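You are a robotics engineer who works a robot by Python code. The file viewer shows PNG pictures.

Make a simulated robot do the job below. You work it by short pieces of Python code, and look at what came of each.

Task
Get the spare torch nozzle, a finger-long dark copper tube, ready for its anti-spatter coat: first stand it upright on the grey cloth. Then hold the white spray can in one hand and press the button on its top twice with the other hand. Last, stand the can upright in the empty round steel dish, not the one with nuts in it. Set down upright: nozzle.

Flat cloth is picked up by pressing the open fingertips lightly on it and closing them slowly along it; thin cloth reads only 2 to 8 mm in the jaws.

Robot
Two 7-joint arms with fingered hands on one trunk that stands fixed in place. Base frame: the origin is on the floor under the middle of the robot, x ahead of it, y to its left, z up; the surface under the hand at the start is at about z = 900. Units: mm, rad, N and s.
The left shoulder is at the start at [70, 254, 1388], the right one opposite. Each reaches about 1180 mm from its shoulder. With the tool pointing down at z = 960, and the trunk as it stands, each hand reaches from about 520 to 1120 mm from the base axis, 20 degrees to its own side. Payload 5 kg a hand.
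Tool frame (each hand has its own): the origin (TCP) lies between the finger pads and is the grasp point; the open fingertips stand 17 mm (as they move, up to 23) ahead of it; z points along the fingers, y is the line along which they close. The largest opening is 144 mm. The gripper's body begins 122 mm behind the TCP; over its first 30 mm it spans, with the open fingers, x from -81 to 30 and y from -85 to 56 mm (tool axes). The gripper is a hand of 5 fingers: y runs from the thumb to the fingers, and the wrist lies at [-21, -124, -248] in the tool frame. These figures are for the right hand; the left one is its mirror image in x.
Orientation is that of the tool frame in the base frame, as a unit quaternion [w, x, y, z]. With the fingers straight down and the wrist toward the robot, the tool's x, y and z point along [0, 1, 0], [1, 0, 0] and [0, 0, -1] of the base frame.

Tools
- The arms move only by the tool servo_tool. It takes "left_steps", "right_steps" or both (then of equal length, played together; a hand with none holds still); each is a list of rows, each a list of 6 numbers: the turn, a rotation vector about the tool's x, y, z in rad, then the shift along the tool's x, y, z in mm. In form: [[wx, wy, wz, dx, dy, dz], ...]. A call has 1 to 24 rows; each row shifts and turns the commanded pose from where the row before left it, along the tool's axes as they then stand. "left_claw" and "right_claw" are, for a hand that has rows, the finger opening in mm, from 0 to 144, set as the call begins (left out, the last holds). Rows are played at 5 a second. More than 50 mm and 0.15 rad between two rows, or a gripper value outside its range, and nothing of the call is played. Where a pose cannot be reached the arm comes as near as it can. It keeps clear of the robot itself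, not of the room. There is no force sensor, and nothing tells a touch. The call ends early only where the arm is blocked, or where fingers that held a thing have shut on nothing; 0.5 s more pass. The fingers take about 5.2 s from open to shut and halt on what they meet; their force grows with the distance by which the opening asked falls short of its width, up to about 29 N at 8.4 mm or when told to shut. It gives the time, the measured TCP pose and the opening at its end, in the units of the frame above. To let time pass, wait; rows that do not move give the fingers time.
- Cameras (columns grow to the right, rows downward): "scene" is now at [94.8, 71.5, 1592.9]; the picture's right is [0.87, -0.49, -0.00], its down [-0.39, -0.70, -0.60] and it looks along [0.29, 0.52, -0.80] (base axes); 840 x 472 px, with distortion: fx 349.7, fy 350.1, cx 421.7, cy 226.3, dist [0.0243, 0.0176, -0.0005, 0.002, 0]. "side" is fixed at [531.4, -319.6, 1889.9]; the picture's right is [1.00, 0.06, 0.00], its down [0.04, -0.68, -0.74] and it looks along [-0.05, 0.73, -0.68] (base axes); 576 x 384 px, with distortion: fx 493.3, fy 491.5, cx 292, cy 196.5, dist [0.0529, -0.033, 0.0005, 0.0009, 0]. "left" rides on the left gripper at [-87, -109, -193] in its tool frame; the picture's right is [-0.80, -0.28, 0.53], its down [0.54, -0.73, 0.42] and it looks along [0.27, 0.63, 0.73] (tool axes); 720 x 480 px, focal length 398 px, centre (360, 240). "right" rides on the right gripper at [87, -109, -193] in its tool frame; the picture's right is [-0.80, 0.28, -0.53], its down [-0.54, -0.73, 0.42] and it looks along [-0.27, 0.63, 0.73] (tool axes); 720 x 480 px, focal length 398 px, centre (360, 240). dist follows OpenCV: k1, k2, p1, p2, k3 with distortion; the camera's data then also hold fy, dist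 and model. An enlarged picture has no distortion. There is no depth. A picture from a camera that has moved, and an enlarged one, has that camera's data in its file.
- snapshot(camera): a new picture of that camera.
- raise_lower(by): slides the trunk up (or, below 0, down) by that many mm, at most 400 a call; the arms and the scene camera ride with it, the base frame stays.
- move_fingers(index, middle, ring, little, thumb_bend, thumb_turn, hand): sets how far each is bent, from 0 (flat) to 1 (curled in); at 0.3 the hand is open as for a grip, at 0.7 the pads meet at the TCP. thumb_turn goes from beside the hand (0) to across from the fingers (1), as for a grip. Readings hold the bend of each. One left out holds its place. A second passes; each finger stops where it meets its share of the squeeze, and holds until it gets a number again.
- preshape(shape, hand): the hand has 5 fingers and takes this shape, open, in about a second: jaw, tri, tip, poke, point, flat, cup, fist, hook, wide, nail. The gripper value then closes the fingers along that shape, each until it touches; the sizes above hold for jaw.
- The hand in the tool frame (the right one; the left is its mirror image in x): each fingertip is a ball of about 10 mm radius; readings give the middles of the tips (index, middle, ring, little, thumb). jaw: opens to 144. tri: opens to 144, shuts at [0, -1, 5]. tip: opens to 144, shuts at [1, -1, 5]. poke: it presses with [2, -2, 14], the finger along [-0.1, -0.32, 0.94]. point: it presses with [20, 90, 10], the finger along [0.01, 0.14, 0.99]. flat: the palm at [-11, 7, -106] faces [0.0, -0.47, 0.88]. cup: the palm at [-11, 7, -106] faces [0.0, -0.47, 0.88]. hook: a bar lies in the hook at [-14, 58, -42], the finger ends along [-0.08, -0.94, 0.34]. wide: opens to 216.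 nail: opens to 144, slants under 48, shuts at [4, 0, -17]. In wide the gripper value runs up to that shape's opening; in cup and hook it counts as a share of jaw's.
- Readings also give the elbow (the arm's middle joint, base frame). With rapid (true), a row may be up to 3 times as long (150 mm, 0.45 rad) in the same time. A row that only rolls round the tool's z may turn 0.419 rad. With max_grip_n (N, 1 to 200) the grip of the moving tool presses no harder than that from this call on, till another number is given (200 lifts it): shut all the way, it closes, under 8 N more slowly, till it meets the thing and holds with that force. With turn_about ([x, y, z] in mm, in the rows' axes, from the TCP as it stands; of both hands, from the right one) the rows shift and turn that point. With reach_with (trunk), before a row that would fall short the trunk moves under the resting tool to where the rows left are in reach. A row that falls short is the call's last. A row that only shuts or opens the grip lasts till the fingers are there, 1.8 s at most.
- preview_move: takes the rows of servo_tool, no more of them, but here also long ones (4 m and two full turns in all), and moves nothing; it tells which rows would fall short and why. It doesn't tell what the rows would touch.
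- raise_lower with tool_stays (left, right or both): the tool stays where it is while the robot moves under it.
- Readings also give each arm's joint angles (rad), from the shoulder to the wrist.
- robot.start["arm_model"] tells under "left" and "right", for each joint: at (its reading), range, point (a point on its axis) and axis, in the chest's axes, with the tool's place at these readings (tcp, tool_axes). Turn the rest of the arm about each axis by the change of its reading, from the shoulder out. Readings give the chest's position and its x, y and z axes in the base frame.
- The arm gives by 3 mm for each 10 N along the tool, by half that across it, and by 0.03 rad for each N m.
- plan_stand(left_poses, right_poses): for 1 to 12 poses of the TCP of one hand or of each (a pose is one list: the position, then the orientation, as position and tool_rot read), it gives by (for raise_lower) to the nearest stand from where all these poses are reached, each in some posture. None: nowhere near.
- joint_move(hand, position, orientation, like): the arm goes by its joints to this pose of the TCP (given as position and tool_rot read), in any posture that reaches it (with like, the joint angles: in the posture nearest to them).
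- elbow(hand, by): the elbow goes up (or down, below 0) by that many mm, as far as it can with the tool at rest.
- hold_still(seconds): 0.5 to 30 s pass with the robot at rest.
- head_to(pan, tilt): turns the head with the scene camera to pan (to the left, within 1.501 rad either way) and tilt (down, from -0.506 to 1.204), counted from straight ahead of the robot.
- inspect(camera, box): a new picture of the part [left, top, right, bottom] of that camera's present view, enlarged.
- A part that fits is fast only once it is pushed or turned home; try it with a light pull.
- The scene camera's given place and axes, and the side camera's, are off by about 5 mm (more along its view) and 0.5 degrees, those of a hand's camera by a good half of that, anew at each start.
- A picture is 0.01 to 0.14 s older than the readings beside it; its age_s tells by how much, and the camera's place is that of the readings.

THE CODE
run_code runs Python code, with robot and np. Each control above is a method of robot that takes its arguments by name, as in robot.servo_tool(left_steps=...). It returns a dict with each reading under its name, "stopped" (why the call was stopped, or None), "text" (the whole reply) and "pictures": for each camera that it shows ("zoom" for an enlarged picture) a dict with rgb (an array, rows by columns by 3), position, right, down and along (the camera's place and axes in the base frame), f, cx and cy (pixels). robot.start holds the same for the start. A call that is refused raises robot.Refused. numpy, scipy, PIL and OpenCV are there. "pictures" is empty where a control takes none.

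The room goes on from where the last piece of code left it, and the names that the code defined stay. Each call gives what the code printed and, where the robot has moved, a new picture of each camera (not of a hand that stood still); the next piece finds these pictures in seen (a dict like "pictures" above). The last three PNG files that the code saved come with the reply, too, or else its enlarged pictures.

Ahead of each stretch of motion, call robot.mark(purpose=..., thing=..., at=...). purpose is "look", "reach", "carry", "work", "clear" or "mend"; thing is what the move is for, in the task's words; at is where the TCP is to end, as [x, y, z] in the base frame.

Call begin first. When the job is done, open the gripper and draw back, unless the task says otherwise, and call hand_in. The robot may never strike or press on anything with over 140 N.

Request:
begin()

```text
The code runs in /workdir/runs/start0.
t: 0.0
left_position: [450.0, 612.4, 1295.1]
left_tool_rot: [-0.001, 0.707, 0.708, -0.001]
left_width: 143.6
left_shape: jaw
left_bend: [0.3, 0.3, 0.3, 0.3, 0.3, 0.97]
left_fingertips: [[-9.6, 80.9, 4.9], [16.7, 82.3, 5.6], [39.2, 82.1, -0.6], [61.2, 79.8, -26.2], [0.4, -83.2, 2.3]]
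left_joint angles: [-0.086, 1.08, 0.96, 2.185, 1.358, -1.902, 0.204]
left_elbow: [76.8, 677.5, 1192.9]
right_position: [798.6, 71.8, 1222.1]
right_tool_rot: [0.001, 0.707, 0.707, -0.001]
right_width: 143.7
right_shape: jaw
right_bend: [0.3, 0.3, 0.3, 0.3, 0.3, 0.97]
right_fingertips: [[10.0, 80.9, 5.5], [-16.5, 82.1, 5.8], [-39.3, 83.6, -0.1], [-60.5, 79.5, -26.3], [-0.6, -83.5, 2.4]]
right_joint angles: [1.056, -0.03, -0.658, 1.607, 0.239, -1.941, 0.716]
right_elbow: [489.8, -218.4, 1180.4]
trunk travel left (down, up): [-486.0, 454.0]
chest position: [6.9, 4.3, 1388.0]
chest axes: [[1.0, -0.0002, -0.0046], [0.0002, 1.0, -0.0031], [0.0046, 0.0031, 1.0]]
head pan, tilt: [1.058, 0.925]
at 0 s; pictures: scene, right, left, side
```

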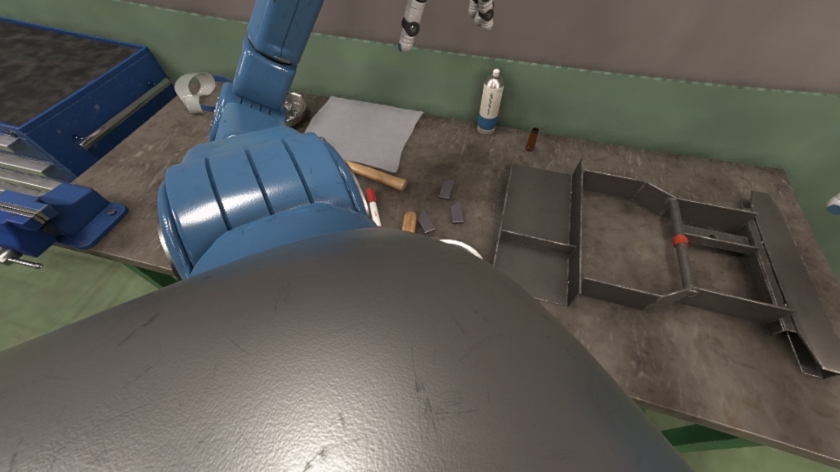

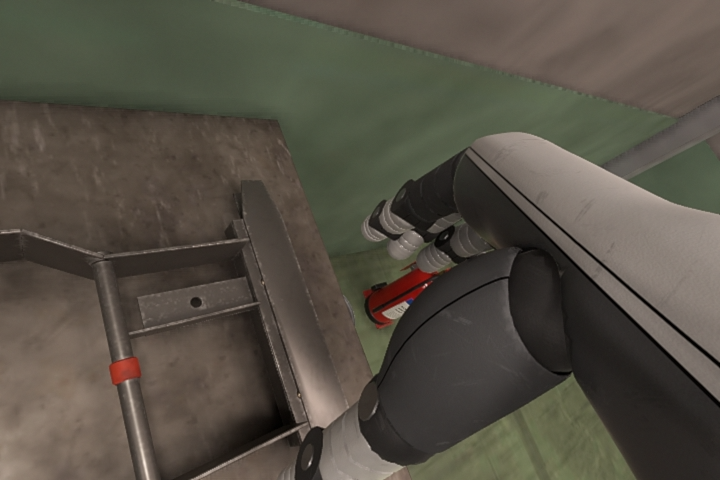

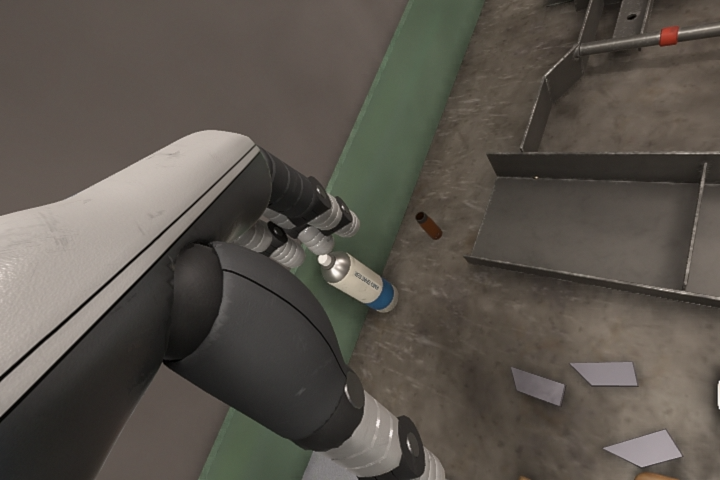

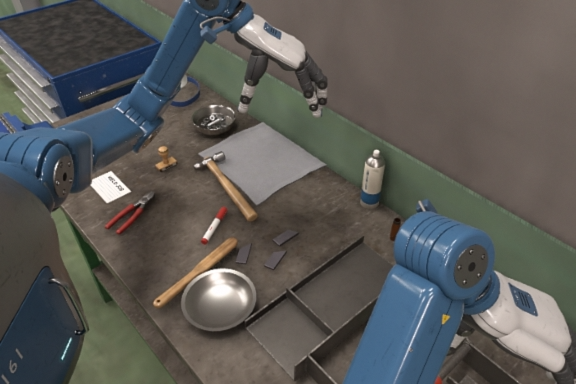

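```python
import numpy as np, cv2, json
from PIL import Image
print(robot.start.keys())
print(json.dumps(robot.start["arm_model"],default=lambda o:np.array(o).tolist()))
for k,p in robot.start["pictures"].items():
    print(k,{a:b for a,b in p.items() if a!='rgb'})
z1=robot.inspect(camera="scene",box=[450,50,570,170])
z2=robot.inspect(camera="side",box=[340,140,440,250])
z3=robot.inspect(camera="left",box=[300,190,460,330])
for i,z in enumerate([z1,z2,z3]):
    p=z["pictures"]["zoom"];print({a:b for a,b in p.items() if a!='rgb'},p['rgb'].shape)
```

```text
dict_keys(['stopped', 'text', 't', 'left_position', 'left_tool_rot', 'left_width', 'left_shape', 'left_bend', 'left_fingertips', 'left_joint angles', 'left_elbow', 'right_position', 'right_tool_rot', 'right_width', 'right_shape', 'right_bend', 'right_fingertips', 'right_joint angles', 'right_elbow', 'trunk travel left (down, up)', 'chest position', 'chest axes', 'head pan, tilt', 'pictures', 'arm_model'])
{"left": {"at": [-0.08587, 1.08071, 0.95958, 2.18585, 1.35839, -1.90206, 0.20473], "range": [[-1.15192, 2.96706], [-0.40143, 2.56563], [-2.56563, 2.56563], [0.03491, 2.51327], [-2.86234, 2.86234], [-2.00713, 2.00713], [-3.00197, 3.00197]], "point": [[63.6, 167.3, 1.3], [63.6, 249.4, 1.5], [58.2, 373.4, -64.0], [67.9, 676.4, -193.0], [153.8, 682.4, -79.3], [311.6, 624.6, 161.6], [345.0, 624.8, 118.0]], "axis": [[0.0, -1.0, -0.0031], [0.9967, 0.0003, -0.0811], [0.0382, -0.8837, 0.4664], [0.7752, -0.2683, -0.5719], [-0.537, 0.1968, -0.8203], [-0.1617, -0.9784, -0.1288], [-0.6083, -0.004, 0.7937]], "slides": [false, false, false, false, false, false, false], "tcp": [437.9, 604.5, -85.7], "tool_axes": [[0.0003, 1.0, 0.0052], [1.0, -0.0003, 0.0081], [0.0081, 0.0052, -1.0]]}, "right": {"at": [1.05523, -0.0295, -0.65834, 1.60727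, 0.23963, -1.94063, 0.71471], "range": [[-1.15192, 2.96706], [-0.40143, 2.56563], [-2.56563, 2.56563], [0.03491, 2.51327], [-2.86234, 2.86234], [-2.00713, 2.00713], [-3.00197, 3.00197]], "point": [[63.6, -176.0, 0.2], [63.6, -258.1, -0.1], [186.0, -253.7, -68.7], [484.7, -222.1, -204.1], [562.7, -136.2, -121.1], [662.2, 42.3, 89.8], [695.7, 42.5, 46.2]], "axis": [[0.0, -1.0, -0.0031], [-0.4889, 0.0027, -0.8723], [0.8719, 0.031, -0.4886], [0.3195, -0.7923, 0.5198], [0.3389, 0.6078, 0.7181], [0.5204, -0.757, 0.3951], [0.6083, 0.0039, -0.7937]], "slides": [false, false, false, false, false, false, false], "tcp": [788.5, 64.8, -157.3], "tool_axes": [[-0.0002, 1.0, 0.0047], [1.0, 0.0002, 0.0081], [0.0081, 0.0047, -1.0]]}}
scene {'position': array([  94.8,   71.5, 1592.9]), 'right': array([ 0.8712, -0.491 , -0.0025]), 'down': array([-0.3947, -0.6973, -0.5983]), 'along': array([ 0.292 ,  0.5222, -0.8012]), 'f': 349.7, 'cx': 421.7, 'cy': 226.3, 'fy': 350.1, 'dist': array([ 0.0243,  0.0176, -0.0005,  0.002 ,  0.    ]), 'model': 'radial', 'age_s': 0.044}
right {'position': array([ 691.7,  160.7, 1415.5]), 'right': array([ 0.2852, -0.7954,  0.5348]), 'down': array([-0.7248, -0.5441, -0.4227]), 'along': array([ 0.6273, -0.2671, -0.7316]), 'f': 397.7, 'cx': 360.0, 'cy': 240.0, 'age_s': 0.026}
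left {'position': array([ 340.4,  524.9, 1486.5]), 'right': array([-0.2843, -0.7967, -0.5333]), 'down': array([-0.7264,  0.5421, -0.4225]), 'along': array([ 0.6257,  0.2672, -0.7328]), 'f': 397.7, 'cx': 360.0, 'cy': 240.0, 'age_s': 0.022}
side {'position': array([ 531.4, -319.6, 1889.9]), 'right': array([0.998 , 0.0628, 0.    ]), 'down': array([ 0.0425, -0.6755, -0.7361]), 'along': array([-0.0462,  0.7347, -0.6768]), 'f': 493.3, 'cx': 292.0, 'cy': 196.5, 'fy': 491.5, 'dist': array([ 0.0529, -0.033 ,  0.0005,  0.0009,  0.    ]), 'model': 'radial', 'age_s': 0.081}
{'position': array([  94.8,   71.5, 1592.9]), 'right': array([ 0.8712, -0.491 , -0.0025]), 'down': array([-0.3947, -0.6973, -0.5983]), 'along': array([ 0.292 ,  0.5222, -0.8012]), 'f': 1396.3, 'cx': 70.5, 'cy': 697.1, 'age_s': 0.044} (475, 840, 3)
{'position': array([ 531.4, -319.6, 1889.9]), 'right': array([0.998 , 0.0628, 0.    ]), 'down': array([ 0.0425, -0.6755, -0.7361]), 'along': array([-0.0462,  0.7347, -0.6768]), 'f': 1718.2, 'cx': -51.9, 'cy': 197.2, 'age_s': 0.081} (384, 576, 3)
{'position': array([ 340.4,  524.9, 1486.5]), 'right': array([-0.2843, -0.7967, -0.5333]), 'down': array([-0.7264,  0.5421, -0.4225]), 'along': array([ 0.6257,  0.2672, -0.7328]), 'f': 1363.6, 'cx': 291.4, 'cy': 171.4, 'age_s': 0.022} (480, 720, 3)
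at 0 s; pictures: 002_zoom.png, 003_zoom.png, 004_zoom.png
```

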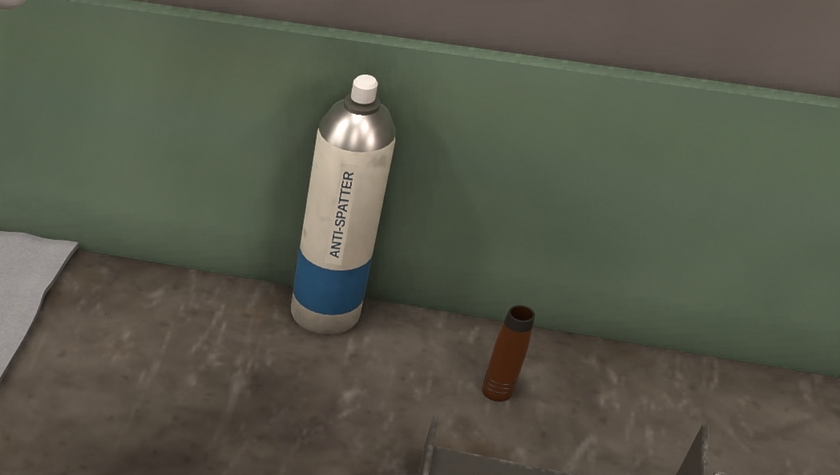

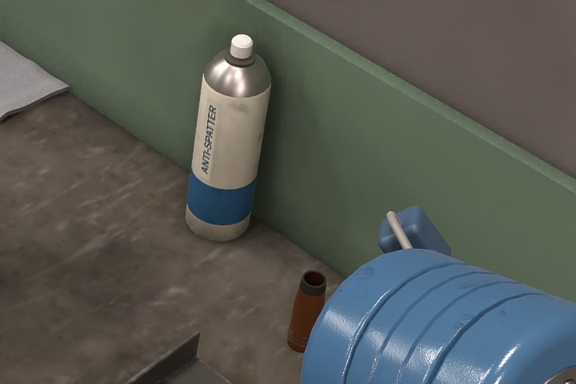

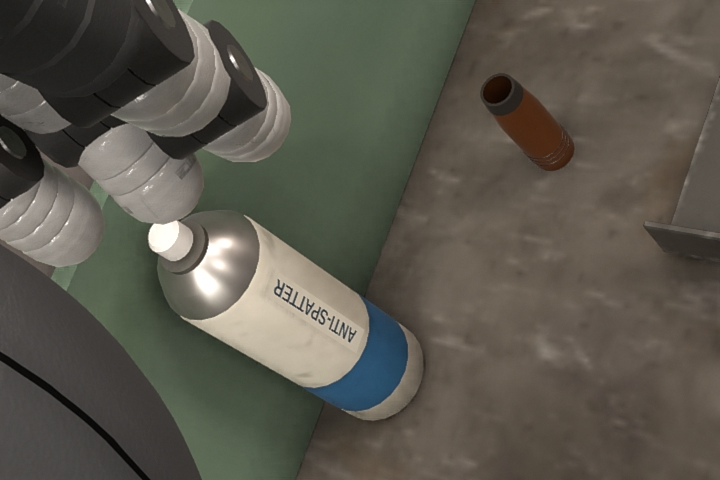

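```python
from scipy.spatial.transform import Rotation as Rot
np.set_printoptions(precision=3,suppress=True,linewidth=160)
def ray(p,u,v):
    fx=p['f'];fy=p.get('fy',fx)
    if 'dist' in p:
        K=np.array([[fx,0,p['cx']],[0,fy,p['cy']],[0,0,1.]])
        x,y=cv2.undistortPoints(np.array([[[u,v]]],float),K,np.array(p['dist'],float))[0,0]
    else: x,y=(u-p['cx'])/fx,(v-p['cy'])/fy
    d=x*np.array(p['right'])+y*np.array(p['down'])+np.array(p['along'])
    return np.array(p['position'],float),d/np.linalg.norm(d)
def onz(p,u,v,z=900):
    o,d=ray(p,u,v);return o+d*(z-o[2])/d[2]
def tri(*obs):
    A=np.zeros((3,3));b=np.zeros(3);rs=[]
    for p,u,v in obs:
        o,d=ray(p,u,v);M=np.eye(3)-np.outer(d,d);A+=M;b+=M@o;rs.append((o,M))
    X=np.linalg.solve(A,b)
    return X,[round(float(np.linalg.norm(M@(X-o))),1) for o,M in rs]
def proj(p,X):
    X=np.atleast_2d(np.array(X,float))-p['position']
    c=np.stack([X@p['right'],X@p['down'],X@p['along']],1)
    fx=p['f'];fy=p.get('fy',fx)
    K=np.array([[fx,0,p['cx']],[0,fy,p['cy']],[0,0,1.]])
    return cv2.projectPoints(c,np.zeros(3),np.zeros(3),K,np.array(p.get('dist',np.zeros(5)),float))[0][:,0]
Z1,Z2,Z3=[z["pictures"]["zoom"] for z in (z1,z2,z3)]
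P0=robot.start["pictures"]
print('button top',tri((Z1,365.5,81),(Z2,242,41),(Z3,163,237)))
print('nozzle top',tri((Z1,521,313),(Z2,314,279),(Z3,497.5,89)))
print('nozzle base',tri((Z1,497.5,391),(Z2,301,343),(Z3,553,150)))
print('can base',tri((Z1,325.5,310),(Z2,217,219),(Z3,376,370)))
print('cloth corner',tri((Z1,78,242),(Z2,69,88)))
print('frame corner',tri((Z1,435,417),(Z2,198,333),(Z3,644,222)))
S=P0['side'];C=P0['scene']
for n,uv in dict(c1=(264,122),c2=(327,165),c3=(257,205),c4=(198,153),dish=(218,299),nuts=(214,120),ham1=(253,217),ham2=(210,160)).items(): print(n,onz(S,*uv))
for n,uv in dict(c1=(331,96),c2=(424,112),c3=(397,172),w1=(424,114),w2=(783,168)).items(): print(n,onz(C,*uv))
print('wall bottom',onz(Z1,100,250),onz(Z1,835,375),onz(Z3,475,0),onz(Z3,298,478),onz(Z2,70,92),onz(Z2,340,273))
z4=robot.inspect(camera="side",box=[150,230,300,340])
z5=robot.inspect(camera="side",box=[180,100,340,220])
z6=robot.inspect(camera="scene",box=[280,70,480,260])
```

```text
button top (array([ 686.478,  730.788, 1098.475]), [5.1, 2.7, 4.1])
nozzle top (array([745.907, 599.432, 980.164]), [4.7, 3.1, 2.4])
nozzle base (array([746.525, 599.15 , 911.188]), [4.6, 3.6, 1.4])
can base (array([687.994, 730.517, 916.202]), [5.1, 4.0, 1.5])
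cloth corner (array([564.419, 893.007, 919.544]), [5.1, 5.1])
frame corner (array([663.43 , 575.517, 942.29 ]), [4.3, 3.6, 0.8])
c1 [ 340.116 1139.714  900.   ]
c2 [565.735 910.492 900.   ]
c3 [364.485 711.991 900.   ]
c4 [143.341 946.496 900.   ]
dish [308.736 378.178 900.   ]
nuts [ 161.237 1140.704  900.   ]
ham1 [358.866 662.023 900.   ]
ham2 [189.252 912.423 900.   ]
c1 [ 349.608 1157.142  900.   ]
c2 [581.43  923.731 900.   ]
c3 [380.09  722.014 900.   ]
w1 [576.199 914.513 900.   ]
w2 [1281.403  216.967  900.   ]
wall bottom [591.215 906.951 900.   ] [991.535 503.392 900.   ] [870.106 596.536 900.   ] [666.003 796.992 900.   ] [565.877 903.438 900.   ] [787.232 684.187 900.   ]
at 0 s; pictures: 005_zoom.png, 006_zoom.png, 007_zoom.png
```

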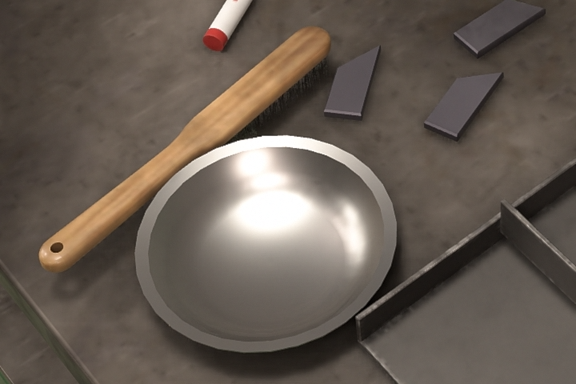

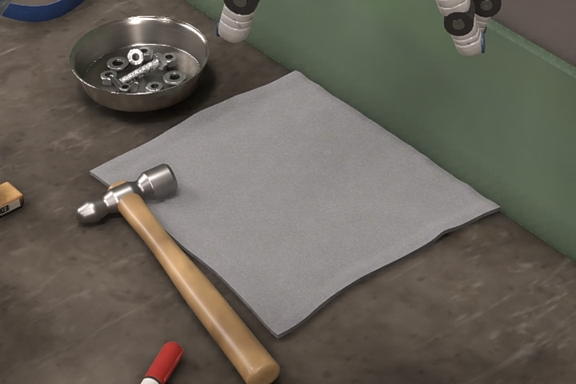

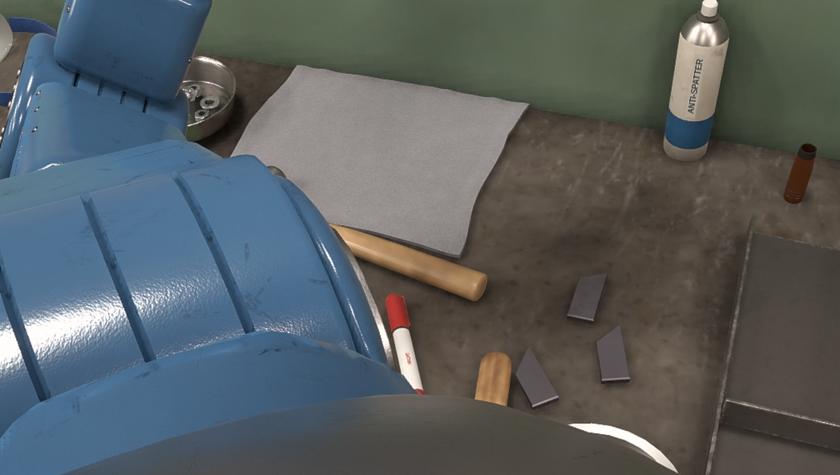

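```python
def zoom(cam,box):
    return robot.inspect(camera=cam,box=[int(round(b)) for b in box])["pictures"]["zoom"]
Z4,Z5,Z6=[z["pictures"]["zoom"] for z in (z4,z5,z6)]
A1=zoom("scene",[405,160,545,245])
A2=zoom("side",[225,215,375,330])
A3=zoom("left",[450,240,720,480])
```

```text
at 0 s; pictures: 008_zoom.png, 009_zoom.png, 010_zoom.png
```

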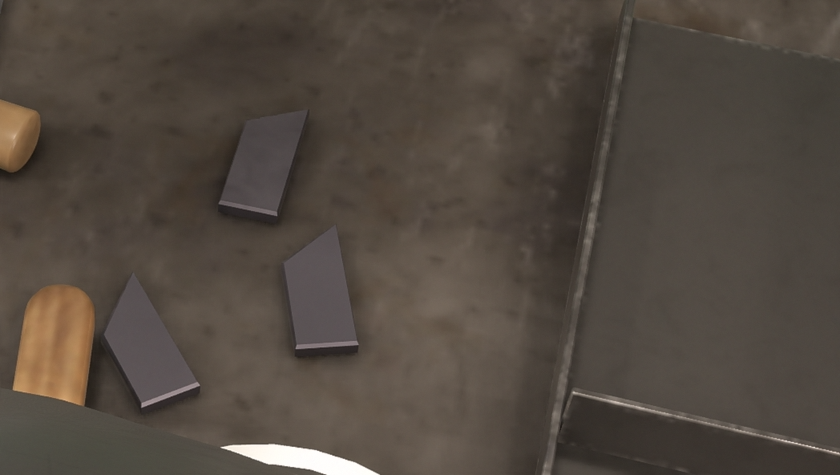

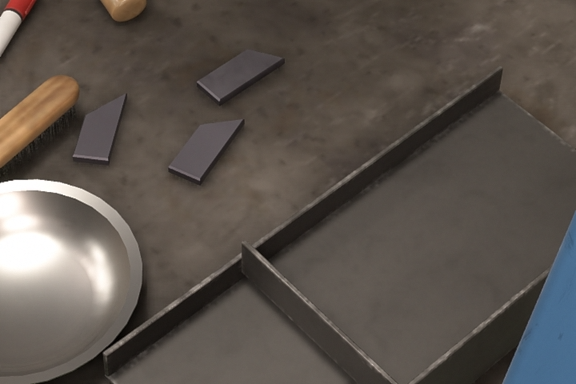

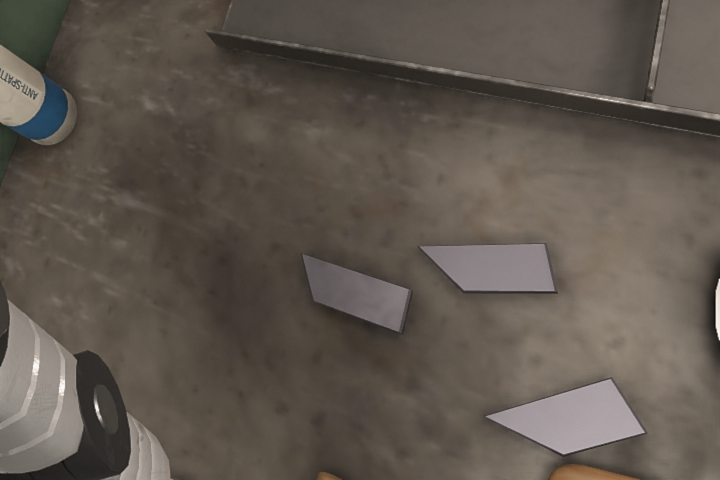

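```python
def Rq(q): return Rot.from_quat([q[1],q[2],q[3],q[0]]).as_matrix()
def qR(R):
    q=Rot.from_matrix(R).as_quat();return [float(q[3]),float(q[0]),float(q[1]),float(q[2])]
def pose(r,h): return np.array(r[h+'_position'],float),Rq(r[h+'_tool_rot'])
def tips(r,h):
    p,R=pose(r,h);return p+np.array(r[h+'_fingertips'])@R.T
def draw(p,name,balls=(),pts=(),lines=(),scale=1):
    im=np.ascontiguousarray(p['rgb']).copy()
    if scale!=1: im=cv2.resize(im,None,fx=scale,fy=scale,interpolation=cv2.INTER_CUBIC)
    T=lambda uv:tuple(int(round(a*scale*16)) for a in uv)
    for X,r in balls:
        d=(np.array(X)-p['position'])@p['along'];uv=proj(p,X)[0]
        cv2.circle(im,T(uv),int(r*p['f']/d*scale*16),(255,0,0),1,cv2.LINE_AA,4)
    for X in pts:
        cv2.circle(im,T(proj(p,X)[0]),32,(0,255,0),-1,cv2.LINE_AA,4)
    for L in lines:
        uv=proj(p,L)
        for a,b in zip(uv[:-1],uv[1:]):
            if np.abs(a).max()<5000 and np.abs(b).max()<5000: cv2.line(im,T(a),T(b),(0,255,255),1,cv2.LINE_AA,4)
    Image.fromarray(im).save(name)
B1=zoom("scene",[380,0,520,78])
B2=zoom("side",[228,55,340,130])
B3=zoom("left",[240,160,400,280])
tl=tips(robot.start,'left');print(tl)
for n,B in (('b1',B1),('b2',B2),('b3',B3)):
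    draw(B,n+'.png',balls=[(t,10) for t in tl]);print(proj(B,tl))
```

```text
[[ 530.899  602.914 1289.971]
 [ 532.26   629.216 1289.267]
 [ 532.046  651.716 1295.468]
 [ 529.787  673.713 1321.074]
 [ 366.793  612.682 1293.035]]
[[642.625 174.591]
 [596.497 141.848]
 [557.469  92.975]
 [520.803 -21.058]
 [153.147 282.945]]
[[463.234 302.033]
 [467.742 270.163]
 [468.93  230.327]
 [467.08  153.046]
 [ 84.748 270.376]]
[[ 455.569  246.891]
 [ 343.365  322.793]
 [ 229.521  375.486]
 [  40.825  393.958]
 [ 745.275 1284.249]]
at 0 s; pictures: b1.png, b2.png, b3.png
```

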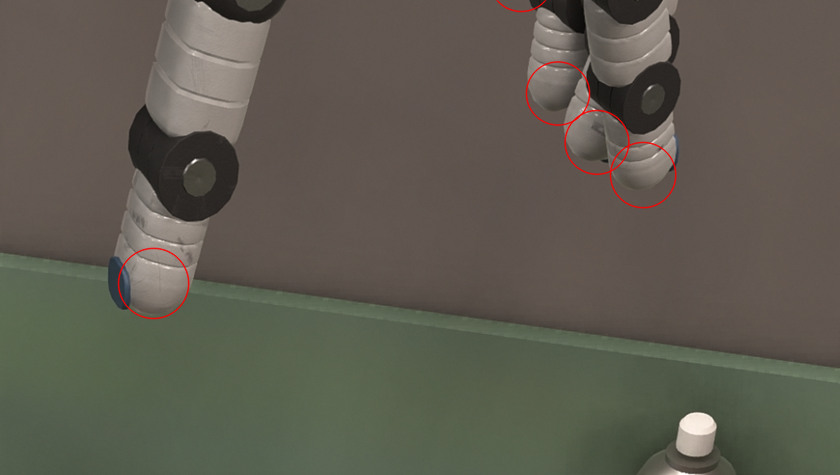

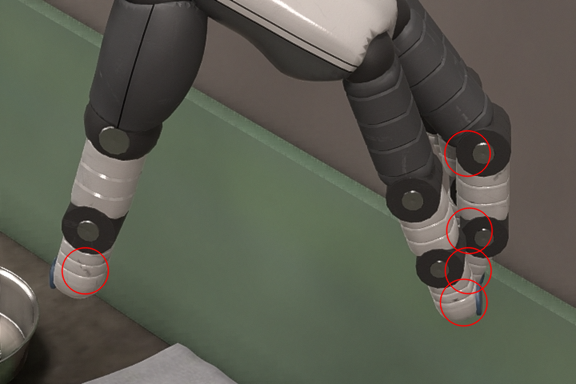

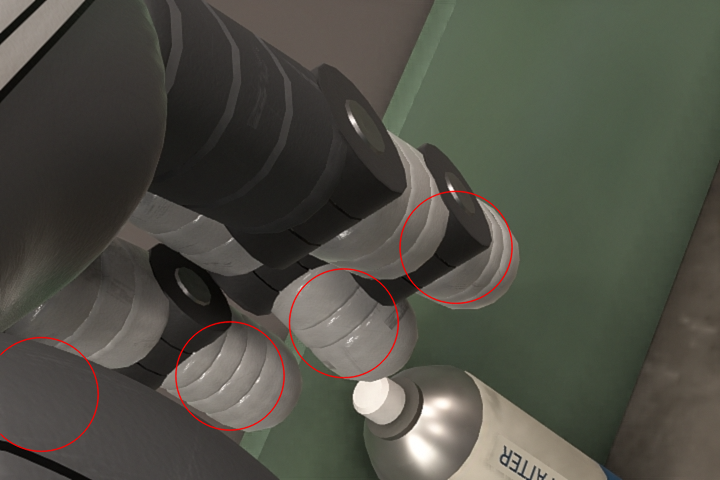

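```python
D1=zoom("scene",[630,150,830,262])
D2=zoom("right",[0,100,400,400])
D3=zoom("left",[470,0,720,200])
```

```text
at 0 s; pictures: 014_zoom.png, 015_zoom.png, 016_zoom.png
```

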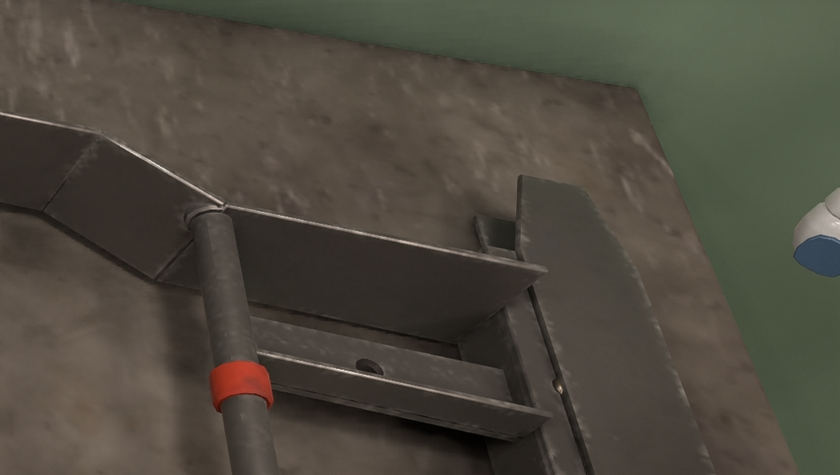

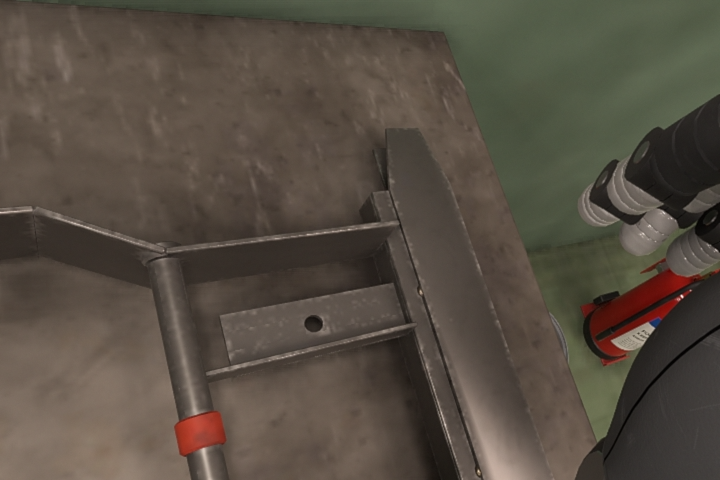

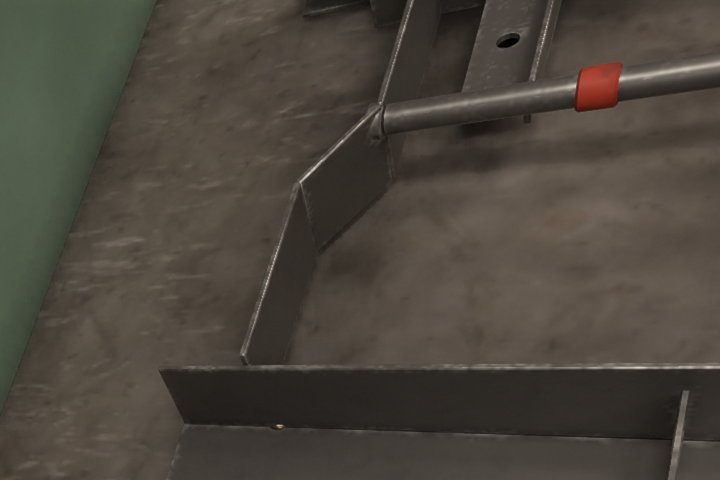

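```python
E1=zoom("scene",[420,62,560,141])
E2=zoom("left",[300,240,420,320])
E3=zoom("scene",[500,115,660,205])
```

```text
at 0 s; pictures: 017_zoom.png, 018_zoom.png, 019_zoom.png
```

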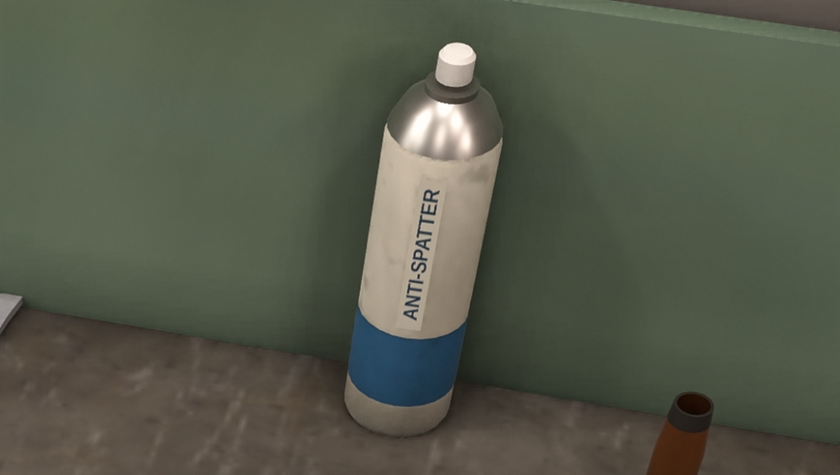

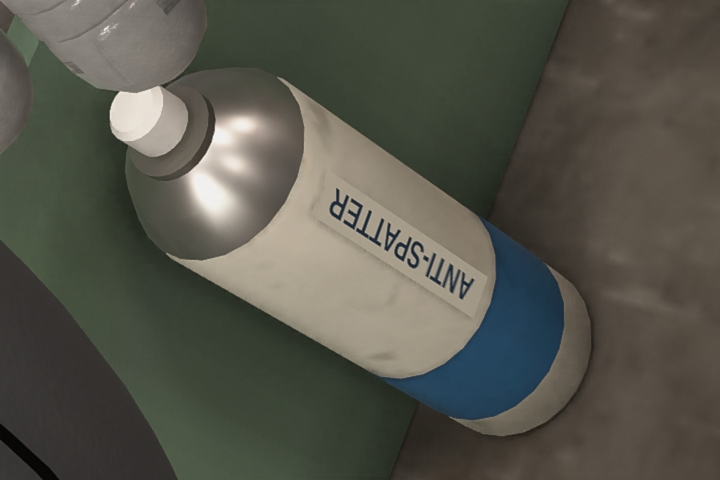

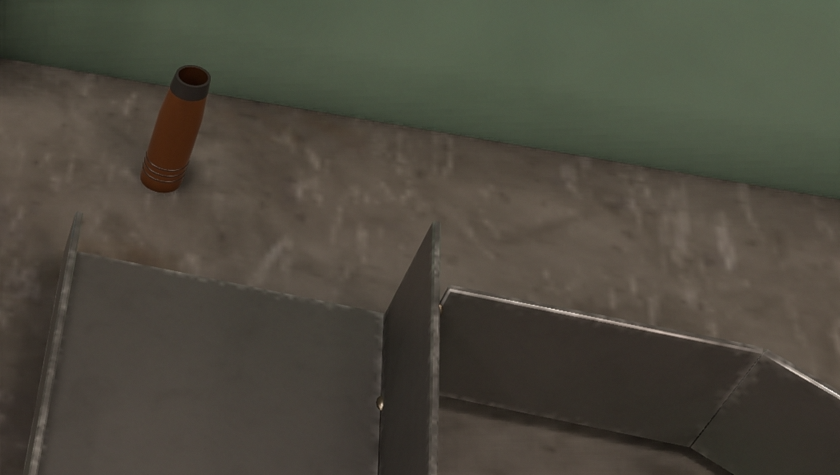

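```python
from scipy.optimize import least_squares
CAMS=['scene','side','left','right']
def corr(p,e):
    M=np.stack([p['right'],p['down'],p['along']],1)
    U,_,Vt=np.linalg.svd(M);M=U@Vt
    q=dict(p);q['position']=np.array(p['position'])+M@e[:3]
    M2=M@Rot.from_rotvec(e[3:]).as_matrix()
    q['right'],q['down'],q['along']=M2.T
    return q
def pj(p,X):
    X=np.array(X)-p['position'];z=X@p['along']
    return np.array([p['cx']+p['f']*(X@p['right'])/z,p['cy']+p['f']*(X@p['down'])/z])
sc,sd,lf,rt=CAMS
OBS={
 'btn':[(sc,E1,457.5,51),(sd,Z2,242,41),(lf,E2,136,113)],
 'noz':[(sc,E1,693.5,404),(sd,Z2,314,279),(lf,Z3,497.5,89)],
 'fr1':[(sc,E3,79,213),(sd,A2,501,68),(lf,Z3,644,222)],
 'a1':[(sc,A1,308,110),(sd,A2,284,58.5),(lf,A3,303,254)],
 'a2':[(sc,A1,246,121),(sd,A2,248,49),(lf,A3,314,301)],
 'b1':[(sc,A1,336,226),(sd,A2,244,118.5),(lf,A3,419,247)],
 'b2':[(sc,A1,284,263),(sd,A2,201,124),(lf,A3,464,291)],
 'c1':[(sc,A1,134,273),(sd,A2,126,94),(lf,A3,486,416)],
 'c2':[(sc,A1,197,382),(sd,A2,108,158),(lf,A3,612,378)],
 'b3':[(sc,A1,357,341),(sd,A2,200,177),(lf,A3,546,243)],
 'fr2':[(sc,A1,573,391),(sd,A2,243,242),(lf,A3,652,89)],
 'cl2':[(sc,Z1,78,242),(sd,Z2,69,87)],
 'cl1':[(sc,Z6,298,66),(sd,Z5,297,70)],
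 'cl3':[(sc,Z6,462,255),(sd,Z5,279,334)],
 'fr3':[(sc,E3,436,222),(lf,D3,161,369)],
 'fr4':[(sc,E3,450,290),(lf,D3,243,354)],
 'fr5':[(sc,D1,100,133),(lf,D3,299,182),(rt,D2,34,208)],
 'fr6':[(sc,D1,224,206),(lf,D3,380,105),(rt,D2,165,251)],
 'red':[(sc,D1,241.5,386),(lf,D3,599,87),(rt,D2,200,433)],
 'tc':[(sc,D1,637,88),(rt,D2,444,31)],
 'fr7':[(sc,D1,548,270),(rt,D2,399,224)],
 'fr8':[(sc,D1,552,415),(rt,D2,416,325)],
 'fr9':[(sc,D1,521,175),(rt,D2,387,128)],
 'weld':[(sc,E3,380,404),(lf,D3,279,426)],
 'hole':[(sc,D1,370,368),(lf,D3,508,40),(rt,D2,313.5,323)],
}
# fingertip end-ball centres (a little beyond the read middles)
ext=np.array([0,0,-3.])
KNOWN=[(tl[0]+ext,[(sc,B1,643,160),(sd,B2,459,303)]),(tl[4]+ext,[(sc,B1,156,280),(sd,B2,76,277)])]
def bundle(OBS,KNOWN):
    names=list(OBS)
    X0=np.concatenate([tri(*[(p,u,v) for c,p,u,v in OBS[n]])[0] for n in names])
    def res(x):
        E={c:x[6*i:6*i+6] for i,c in enumerate(CAMS)};r=[]
        for c in CAMS:
            s=np.array([3,3,5,.005,.005,.005])*(1 if c in(sc,sd) else .55);r+=list(E[c]/s)
        for i,n in enumerate(names):
            X=x[24+3*i:27+3*i]
            for c,p,u,v in OBS[n]: r+=list((pj(corr(p,E[c]),X)-[u,v])/1.2)
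        for X,ob in KNOWN:
            for c,p,u,v in ob:
                s=2.5*p['f']/np.linalg.norm(X-p['position'])
                r+=list((pj(corr(p,E[c]),X)-[u,v])/s)
        return np.array(r)
    s=least_squares(res,np.concatenate([np.zeros(24),X0]),loss='soft_l1',f_scale=2,x_scale=np.concatenate([np.tile([1,1,1,.001,.001,.001],4),np.ones(len(X0))]))
    return {c:s.x[6*i:6*i+6] for i,c in enumerate(CAMS)},{n:s.x[24+3*i:27+3*i] for i,n in enumerate(names)},s
ERR,PT,s=bundle(OBS,KNOWN)
for c in CAMS: print(c,ERR[c][:3],np.degrees(ERR[c][3:]))
for n in PT: print(n,PT[n],[np.round(pj(corr(p,ERR[c]),PT[n])-[u,v],1).tolist() for c,p,u,v in OBS[n]])
print(s.fun[-8:])
```

```text
scene [-1.247  0.965  1.566] [-0.389  0.121  0.025]
side [ 0.357 -0.195  3.276] [-0.06   0.084 -0.101]
left [-1.96  -0.808 -2.742] [-0.096 -0.061  0.196]
right [ 0.15  -0.669 -0.051] [ 0.063  0.022 -0.01 ]
btn [ 690.033  734.679 1091.783] [[-1.2, 1.6], [-0.9, -0.1], [-0.7, -1.2]]
noz [749.615 601.521 972.872] [[0.6, -0.4], [-0.4, 0.4], [-0.1, 0.6]]
fr1 [666.944 577.816 934.482] [[1.1, -0.6], [0.8, -0.4], [0.7, 1.6]]
a1 [494.182 601.562 907.995] [[0.1, 0.2], [-0.3, -0.2], [-0.3, -0.1]]
a2 [464.697 610.453 907.691] [[0.1, 0.0], [0.2, -0.1], [0.1, 0.3]]
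b1 [466.508 535.014 906.681] [[-0.5, -0.6], [-0.1, 1.1], [0.1, -0.4]]
b2 [433.395 527.348 907.517] [[-0.5, -0.1], [-0.0, 0.3], [0.0, -0.5]]
c1 [371.727 556.133 906.77 ] [[-0.5, 0.1], [1.1, -0.4], [0.4, -0.1]]
c2 [365.382 489.217 907.539] [[0.4, 0.2], [0.1, -0.4], [-0.1, 0.5]]
b3 [437.323 473.337 908.739] [[0.2, -0.4], [-0.3, 0.6], [-0.0, 0.3]]
fr2 [476.497 383.44  952.41 ] [[-0.2, 0.5], [-0.4, -0.5], [-0.4, -0.7]]
cl2 [566.819 897.441 909.804] [[0.2, 0.7], [0.1, -0.8]]
cl1 [ 341.486 1120.455  909.774] [[-0.2, -0.4], [0.0, 0.4]]
cl3 [370.054 699.841 911.697] [[-0.1, -0.6], [-0.1, 0.5]]
fr3 [781.945 459.37  970.212] [[-0.3, 0.2], [-0.2, -0.6]]
fr4 [746.272 417.512 977.86 ] [[0.4, -0.3], [0.3, 0.7]]
fr5 [842.759 319.583 976.033] [[1.2, -0.0], [-0.4, 0.8], [-0.4, 0.5]]
fr6 [859.214 251.097 973.847] [[-0.1, -0.6], [0.4, 0.4], [0.5, 0.1]]
red [777.09  170.564 962.868] [[-0.6, 0.8], [-0.2, -1.2], [-0.4, -0.5]]
tc [1253.194  205.827  908.381] [[-0.1, -0.1], [0.2, 0.1]]
fr7 [967.759 138.175 974.118] [[0.1, 0.0], [-0.1, -0.0]]
fr8 [912.87   83.898 950.069] [[-0.3, -0.2], [0.7, 0.2]]
fr9 [1065.574  190.82   943.268] [[0.2, 0.2], [-0.4, -0.2]]
weld [734.463 416.601 906.026] [[0.4, -0.2], [0.2, 0.7]]
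hole [882.243 149.761 930.631] [[-0.3, -0.0], [0.2, -0.1], [0.2, -0.3]]
[-0.064  0.043  0.098  0.309 -0.458 -1.377  0.815 -0.841]
at 0 s; pictures: none, as the robot has not moved
```

```python
def cc(c,p): return corr(p,ERR[c])
n_=np.array([1,1,0])/2**.5;t_=np.array([-1,1,0])/2**.5
for zt in (900,904):
  print(zt,[ (round(X@n_,1),round(X@t_)) for X in [onz(cc(sc,Z1),100,250,zt),onz(cc(sc,E1),200,338,zt),onz(cc(sc,E3),420,128,zt),onz(cc(sc,E3),835,198,zt),onz(cc(sc,D1),637,88,zt),onz(cc(lf,Z3),475,0,zt),onz(cc(lf,Z3),298,478,zt),onz(cc(lf,D3),158,0,zt),onz(cc(sd,Z2),70,92,zt),onz(cc(sd,Z2),340,273,zt),onz(cc(rt,D2),444,31,zt),onz(cc(rt,D2),10,1,zt)]])
print('can n,t',PT['btn']@n_,PT['btn']@t_,'noz',PT['noz']@n_,PT['noz']@t_,'cloth',[(PT[k]@n_,PT[k]@t_) for k in('cl1','cl2','cl3')])
def circ(c,r,z,N=48): 
    a=np.linspace(0,2*np.pi,N+1);return np.stack([c[0]+r*np.cos(a),c[1]+r*np.sin(a),np.full(N+1,z)],1)
can=PT['btn'][:2];noz=PT['noz'][:2]
L=[circ(can,26,901),circ(can,26,1048),circ(can,7.5,1091.8),circ(can,12,1075),circ(noz,11,901),circ(noz,9.3,972.9)]
draw(cc(sc,E1),'a.png',lines=L);draw(cc(lf,Z3),'b.png',lines=L)
# dish rim
rim_side=[(136,256),(150,205),(200,155),(280,135),(350,156),(390,205),(396,240),(378,290),(320,338),(245,352),(180,335),(147,298)]
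rim_scene=[(225,446.5),(270,444),(310,450),(345,460),(378,474)]
rim_left=[(719,280),(715,305),(719,340)]
def rr(x):
    r=[]
    for c,p,L_ in((sd,Z4,rim_side),(sc,A1,rim_scene),(lf,A3,rim_left)):
        for u,v in L_: r.append(np.linalg.norm(onz(cc(c,p),u,v,x[2])[:2]-x[:2])-x[3])
    return r
s=least_squares(rr,[310,350,930,90]);print(s.x,s.fun);dish=s.x
draw(cc(sd,Z4),'c.png',lines=[circ(dish,dish[3],dish[2]),circ(dish,45,903)],scale=1.5)
```

```text
900 [(np.float64(1044.0), 218), (np.float64(1039.7), 139), (np.float64(1041.6), -243), (np.float64(1041.9), -463), (np.float64(1042.9), -750), (np.float64(1039.3), -193), (np.float64(1037.8), 95), (np.float64(1036.9), -693), (np.float64(1039.0), 236), (np.float64(1041.2), -75), (np.float64(1038.8), -746), (np.float64(1037.4), -375)]
904 [(np.float64(1038.6), 217), (np.float64(1034.4), 138), (np.float64(1036.3), -242), (np.float64(1036.5), -460), (np.float64(1037.5), -745), (np.float64(1036.4), -190), (np.float64(1034.9), 95), (np.float64(1034.0), -688), (np.float64(1035.4), 232), (np.float64(1037.6), -77), (np.float64(1035.5), -744), (np.float64(1034.0), -375)]
can n,t 1007.4237137709404 31.569749514591294 noz 955.3974991499614 -104.71879033243968 cloth [(np.float64(1033.7487173169038), np.float64(550.8142728882896)), (np.float64(1035.3882792399236), np.float64(233.78529375386273)), (np.float64(756.5299753998651), np.float64(233.19462742920035))]
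[319.682 361.322 927.211  87.492] [-0.982 -0.725  1.016  0.393 -1.522 -1.713 -0.458  0.106  0.63   0.057  1.227 -0.658  0.505  0.823  0.303  0.154  0.306 -0.039  0.347  0.229]
at 0 s; pictures: a.png, b.png, c.png
```

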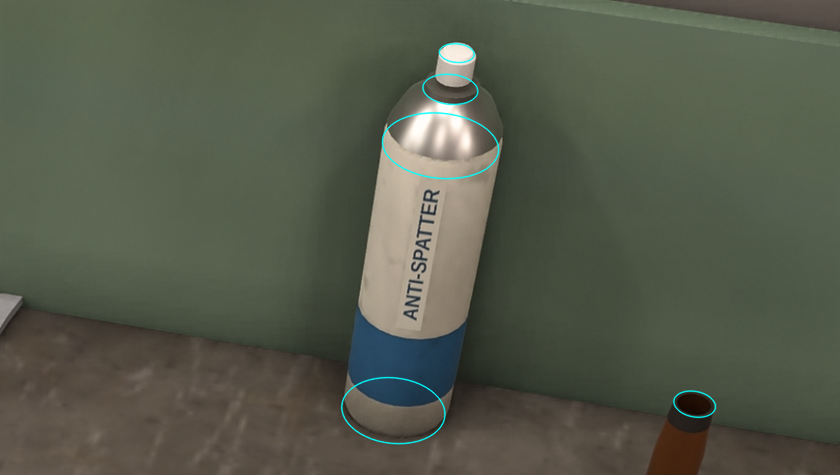

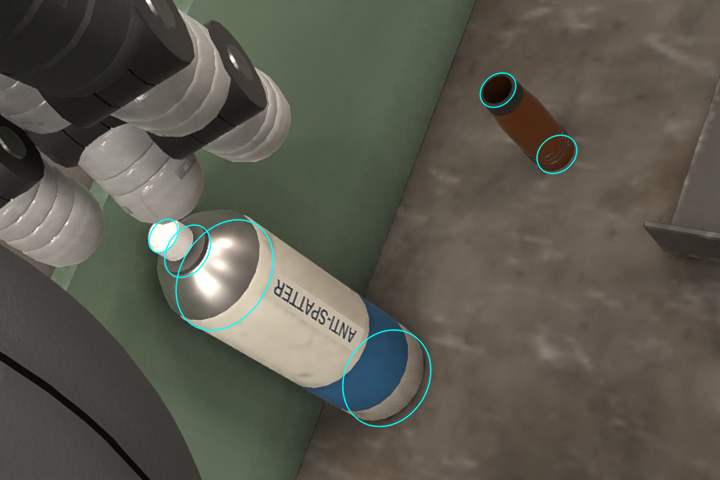

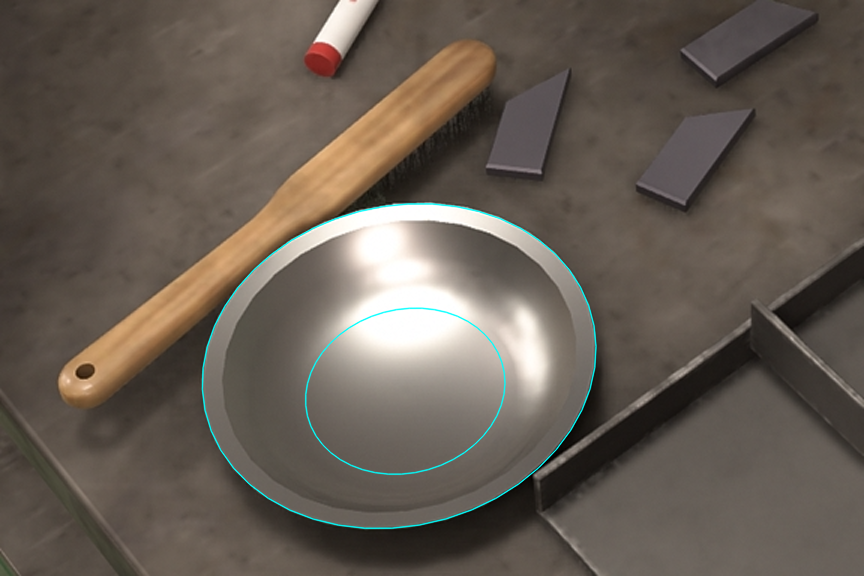

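```python
def nz(obs):
    A=[];b=[]
    for c,p,u,v in obs:
        o,d=ray(cc(c,p),u,v);o2=np.array([o@n_,o[2]]);d2=np.array([d@n_,d[2]]);m=np.array([-d2[1],d2[0]]);m/=np.linalg.norm(m);A.append(m);b.append(m@o2)
    x=np.linalg.lstsq(np.array(A),np.array(b),rcond=None)[0];return x,np.array(A)@x-b
print('rail back',nz([(sc,B1,0,252),(sc,B1,839,369),(lf,B3,435,0),(lf,B3,385,130),(sd,B2,0,-0+(-0)) if False else (sd,B2,575,329),(sd,Z2,270,0),(lf,P0['left'],411,0),(lf,P0['left'],198,479)]))
print('rail front',nz([(sc,B1,0,265),(sc,B1,839,383),(lf,B3,453,0),(sd,Z2,245,0),(sd,B2,575,340)]))
AM=robot.start['arm_model']
CH_R=np.array(robot.start['chest axes']).T;CH_P=np.array(robot.start['chest position'])
def fk(h,q,dz=0,full=False):
    m=AM[h];R=np.eye(3);t=np.zeros(3);pts=[]
    for i in range(7):
        a=np.array(m['axis'][i]);a/=np.linalg.norm(a);c=np.array(m['point'][i])
        pts.append(R@c+t)
        Ri=Rot.from_rotvec(a*(q[i]-m['at'][i])).as_matrix()
        t=t+R@(c-Ri@c);R=R@Ri
    p=R@np.array(m['tcp'])+t;Rt=R@np.array(m['tool_axes']).T
    o=CH_P+[0,0,dz]
    if full: return o+CH_R@p,CH_R@Rt,[o+CH_R@x for x in pts]
    return o+CH_R@p,CH_R@Rt
for h in('left','right'):
    p,R,pts=fk(h,robot.start[h+'_joint angles'],full=True);print(p,robot.start[h+'_position'],'\n',R,'\n',np.array(pts))
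```

```text
rail back (array([1041.033, 1105.97 ]), array([ 0.102,  0.16 , -2.256,  0.211,  8.189, -4.371,  0.751, -2.777]))
rail front (array([1030.358, 1105.426]), array([-0.052,  0.056, -3.483, -2.316,  5.794]))
[ 444.543  608.857 1298.222] [450.0, 612.4, 1295.1] 
 [[ 0.     1.     0.004]
 [ 1.     0.     0.001]
 [ 0.001  0.004 -1.   ]] 
 [[  70.539  171.591 1388.489]
 [  70.557  253.692 1388.434]
 [  64.864  377.443 1322.488]
 [  73.985  679.954 1192.297]
 [ 160.403  686.506 1305.576]
 [ 319.339  629.864 1546.007]
 [ 352.545  629.907 1502.258]]
[ 794.836   68.586 1227.528] [798.6, 71.8, 1222.1] 
 [[ 0.002  1.     0.004]
 [ 1.    -0.001  0.002]
 [ 0.002  0.004 -1.   ]] 
 [[  70.466 -171.712 1388.453]
 [  70.448 -253.813 1388.408]
 [ 192.585 -249.58  1319.326]
 [ 490.764 -218.306 1182.697]
 [ 569.107 -132.191 1265.154]
 [ 669.475   46.86  1475.18 ]
 [ 702.803   46.904 1431.447]]
at 0 s; pictures: none, as the robot has not moved
```

```python
pL,RL=pose(robot.start,'left')
def ontool(c,p,u,v,x,P=pL,R=RL):
    o,d=ray(cc(c,p),u,v);o=R.T@(o-P);d=R.T@d;return o+d*(x-o[0])/d[0]
for n,u,v,x in[('iPIP',412,200,-19),('iDIP',439,269,-19),('iMCP',368,66,-12),('itip',459,303,-10),('thMCP',112,139,-12),('thIP',87,230,-10),('thtip',76,277,0),('lPIP',483,152,50),('lDIP',483,237,50),('palm',300,75,-15),('thbase',160,10,-10)]: print(n,ontool(sd,B2,u,v,x))
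F1=zoom("side",[150,0,350,133])
F2=zoom("side",[360,190,576,384])
```

```text
iPIP [-19.     59.399 -47.92 ]
iDIP [-19.     71.592 -15.472]
iMCP [ -12.      40.114 -103.715]
itip [-10.     80.633   6.758]
thMCP [-12.    -64.146 -67.028]
thIP [-10.    -77.376 -22.362]
thtip [  0.    -85.282   7.539]
lPIP [ 50.     88.083 -31.655]
lDIP [50.    90.05  10.838]
palm [ -15.      13.225 -100.364]
thbase [ -10.     -42.361 -123.723]
at 0 s; pictures: 020_zoom.png, 021_zoom.png
```

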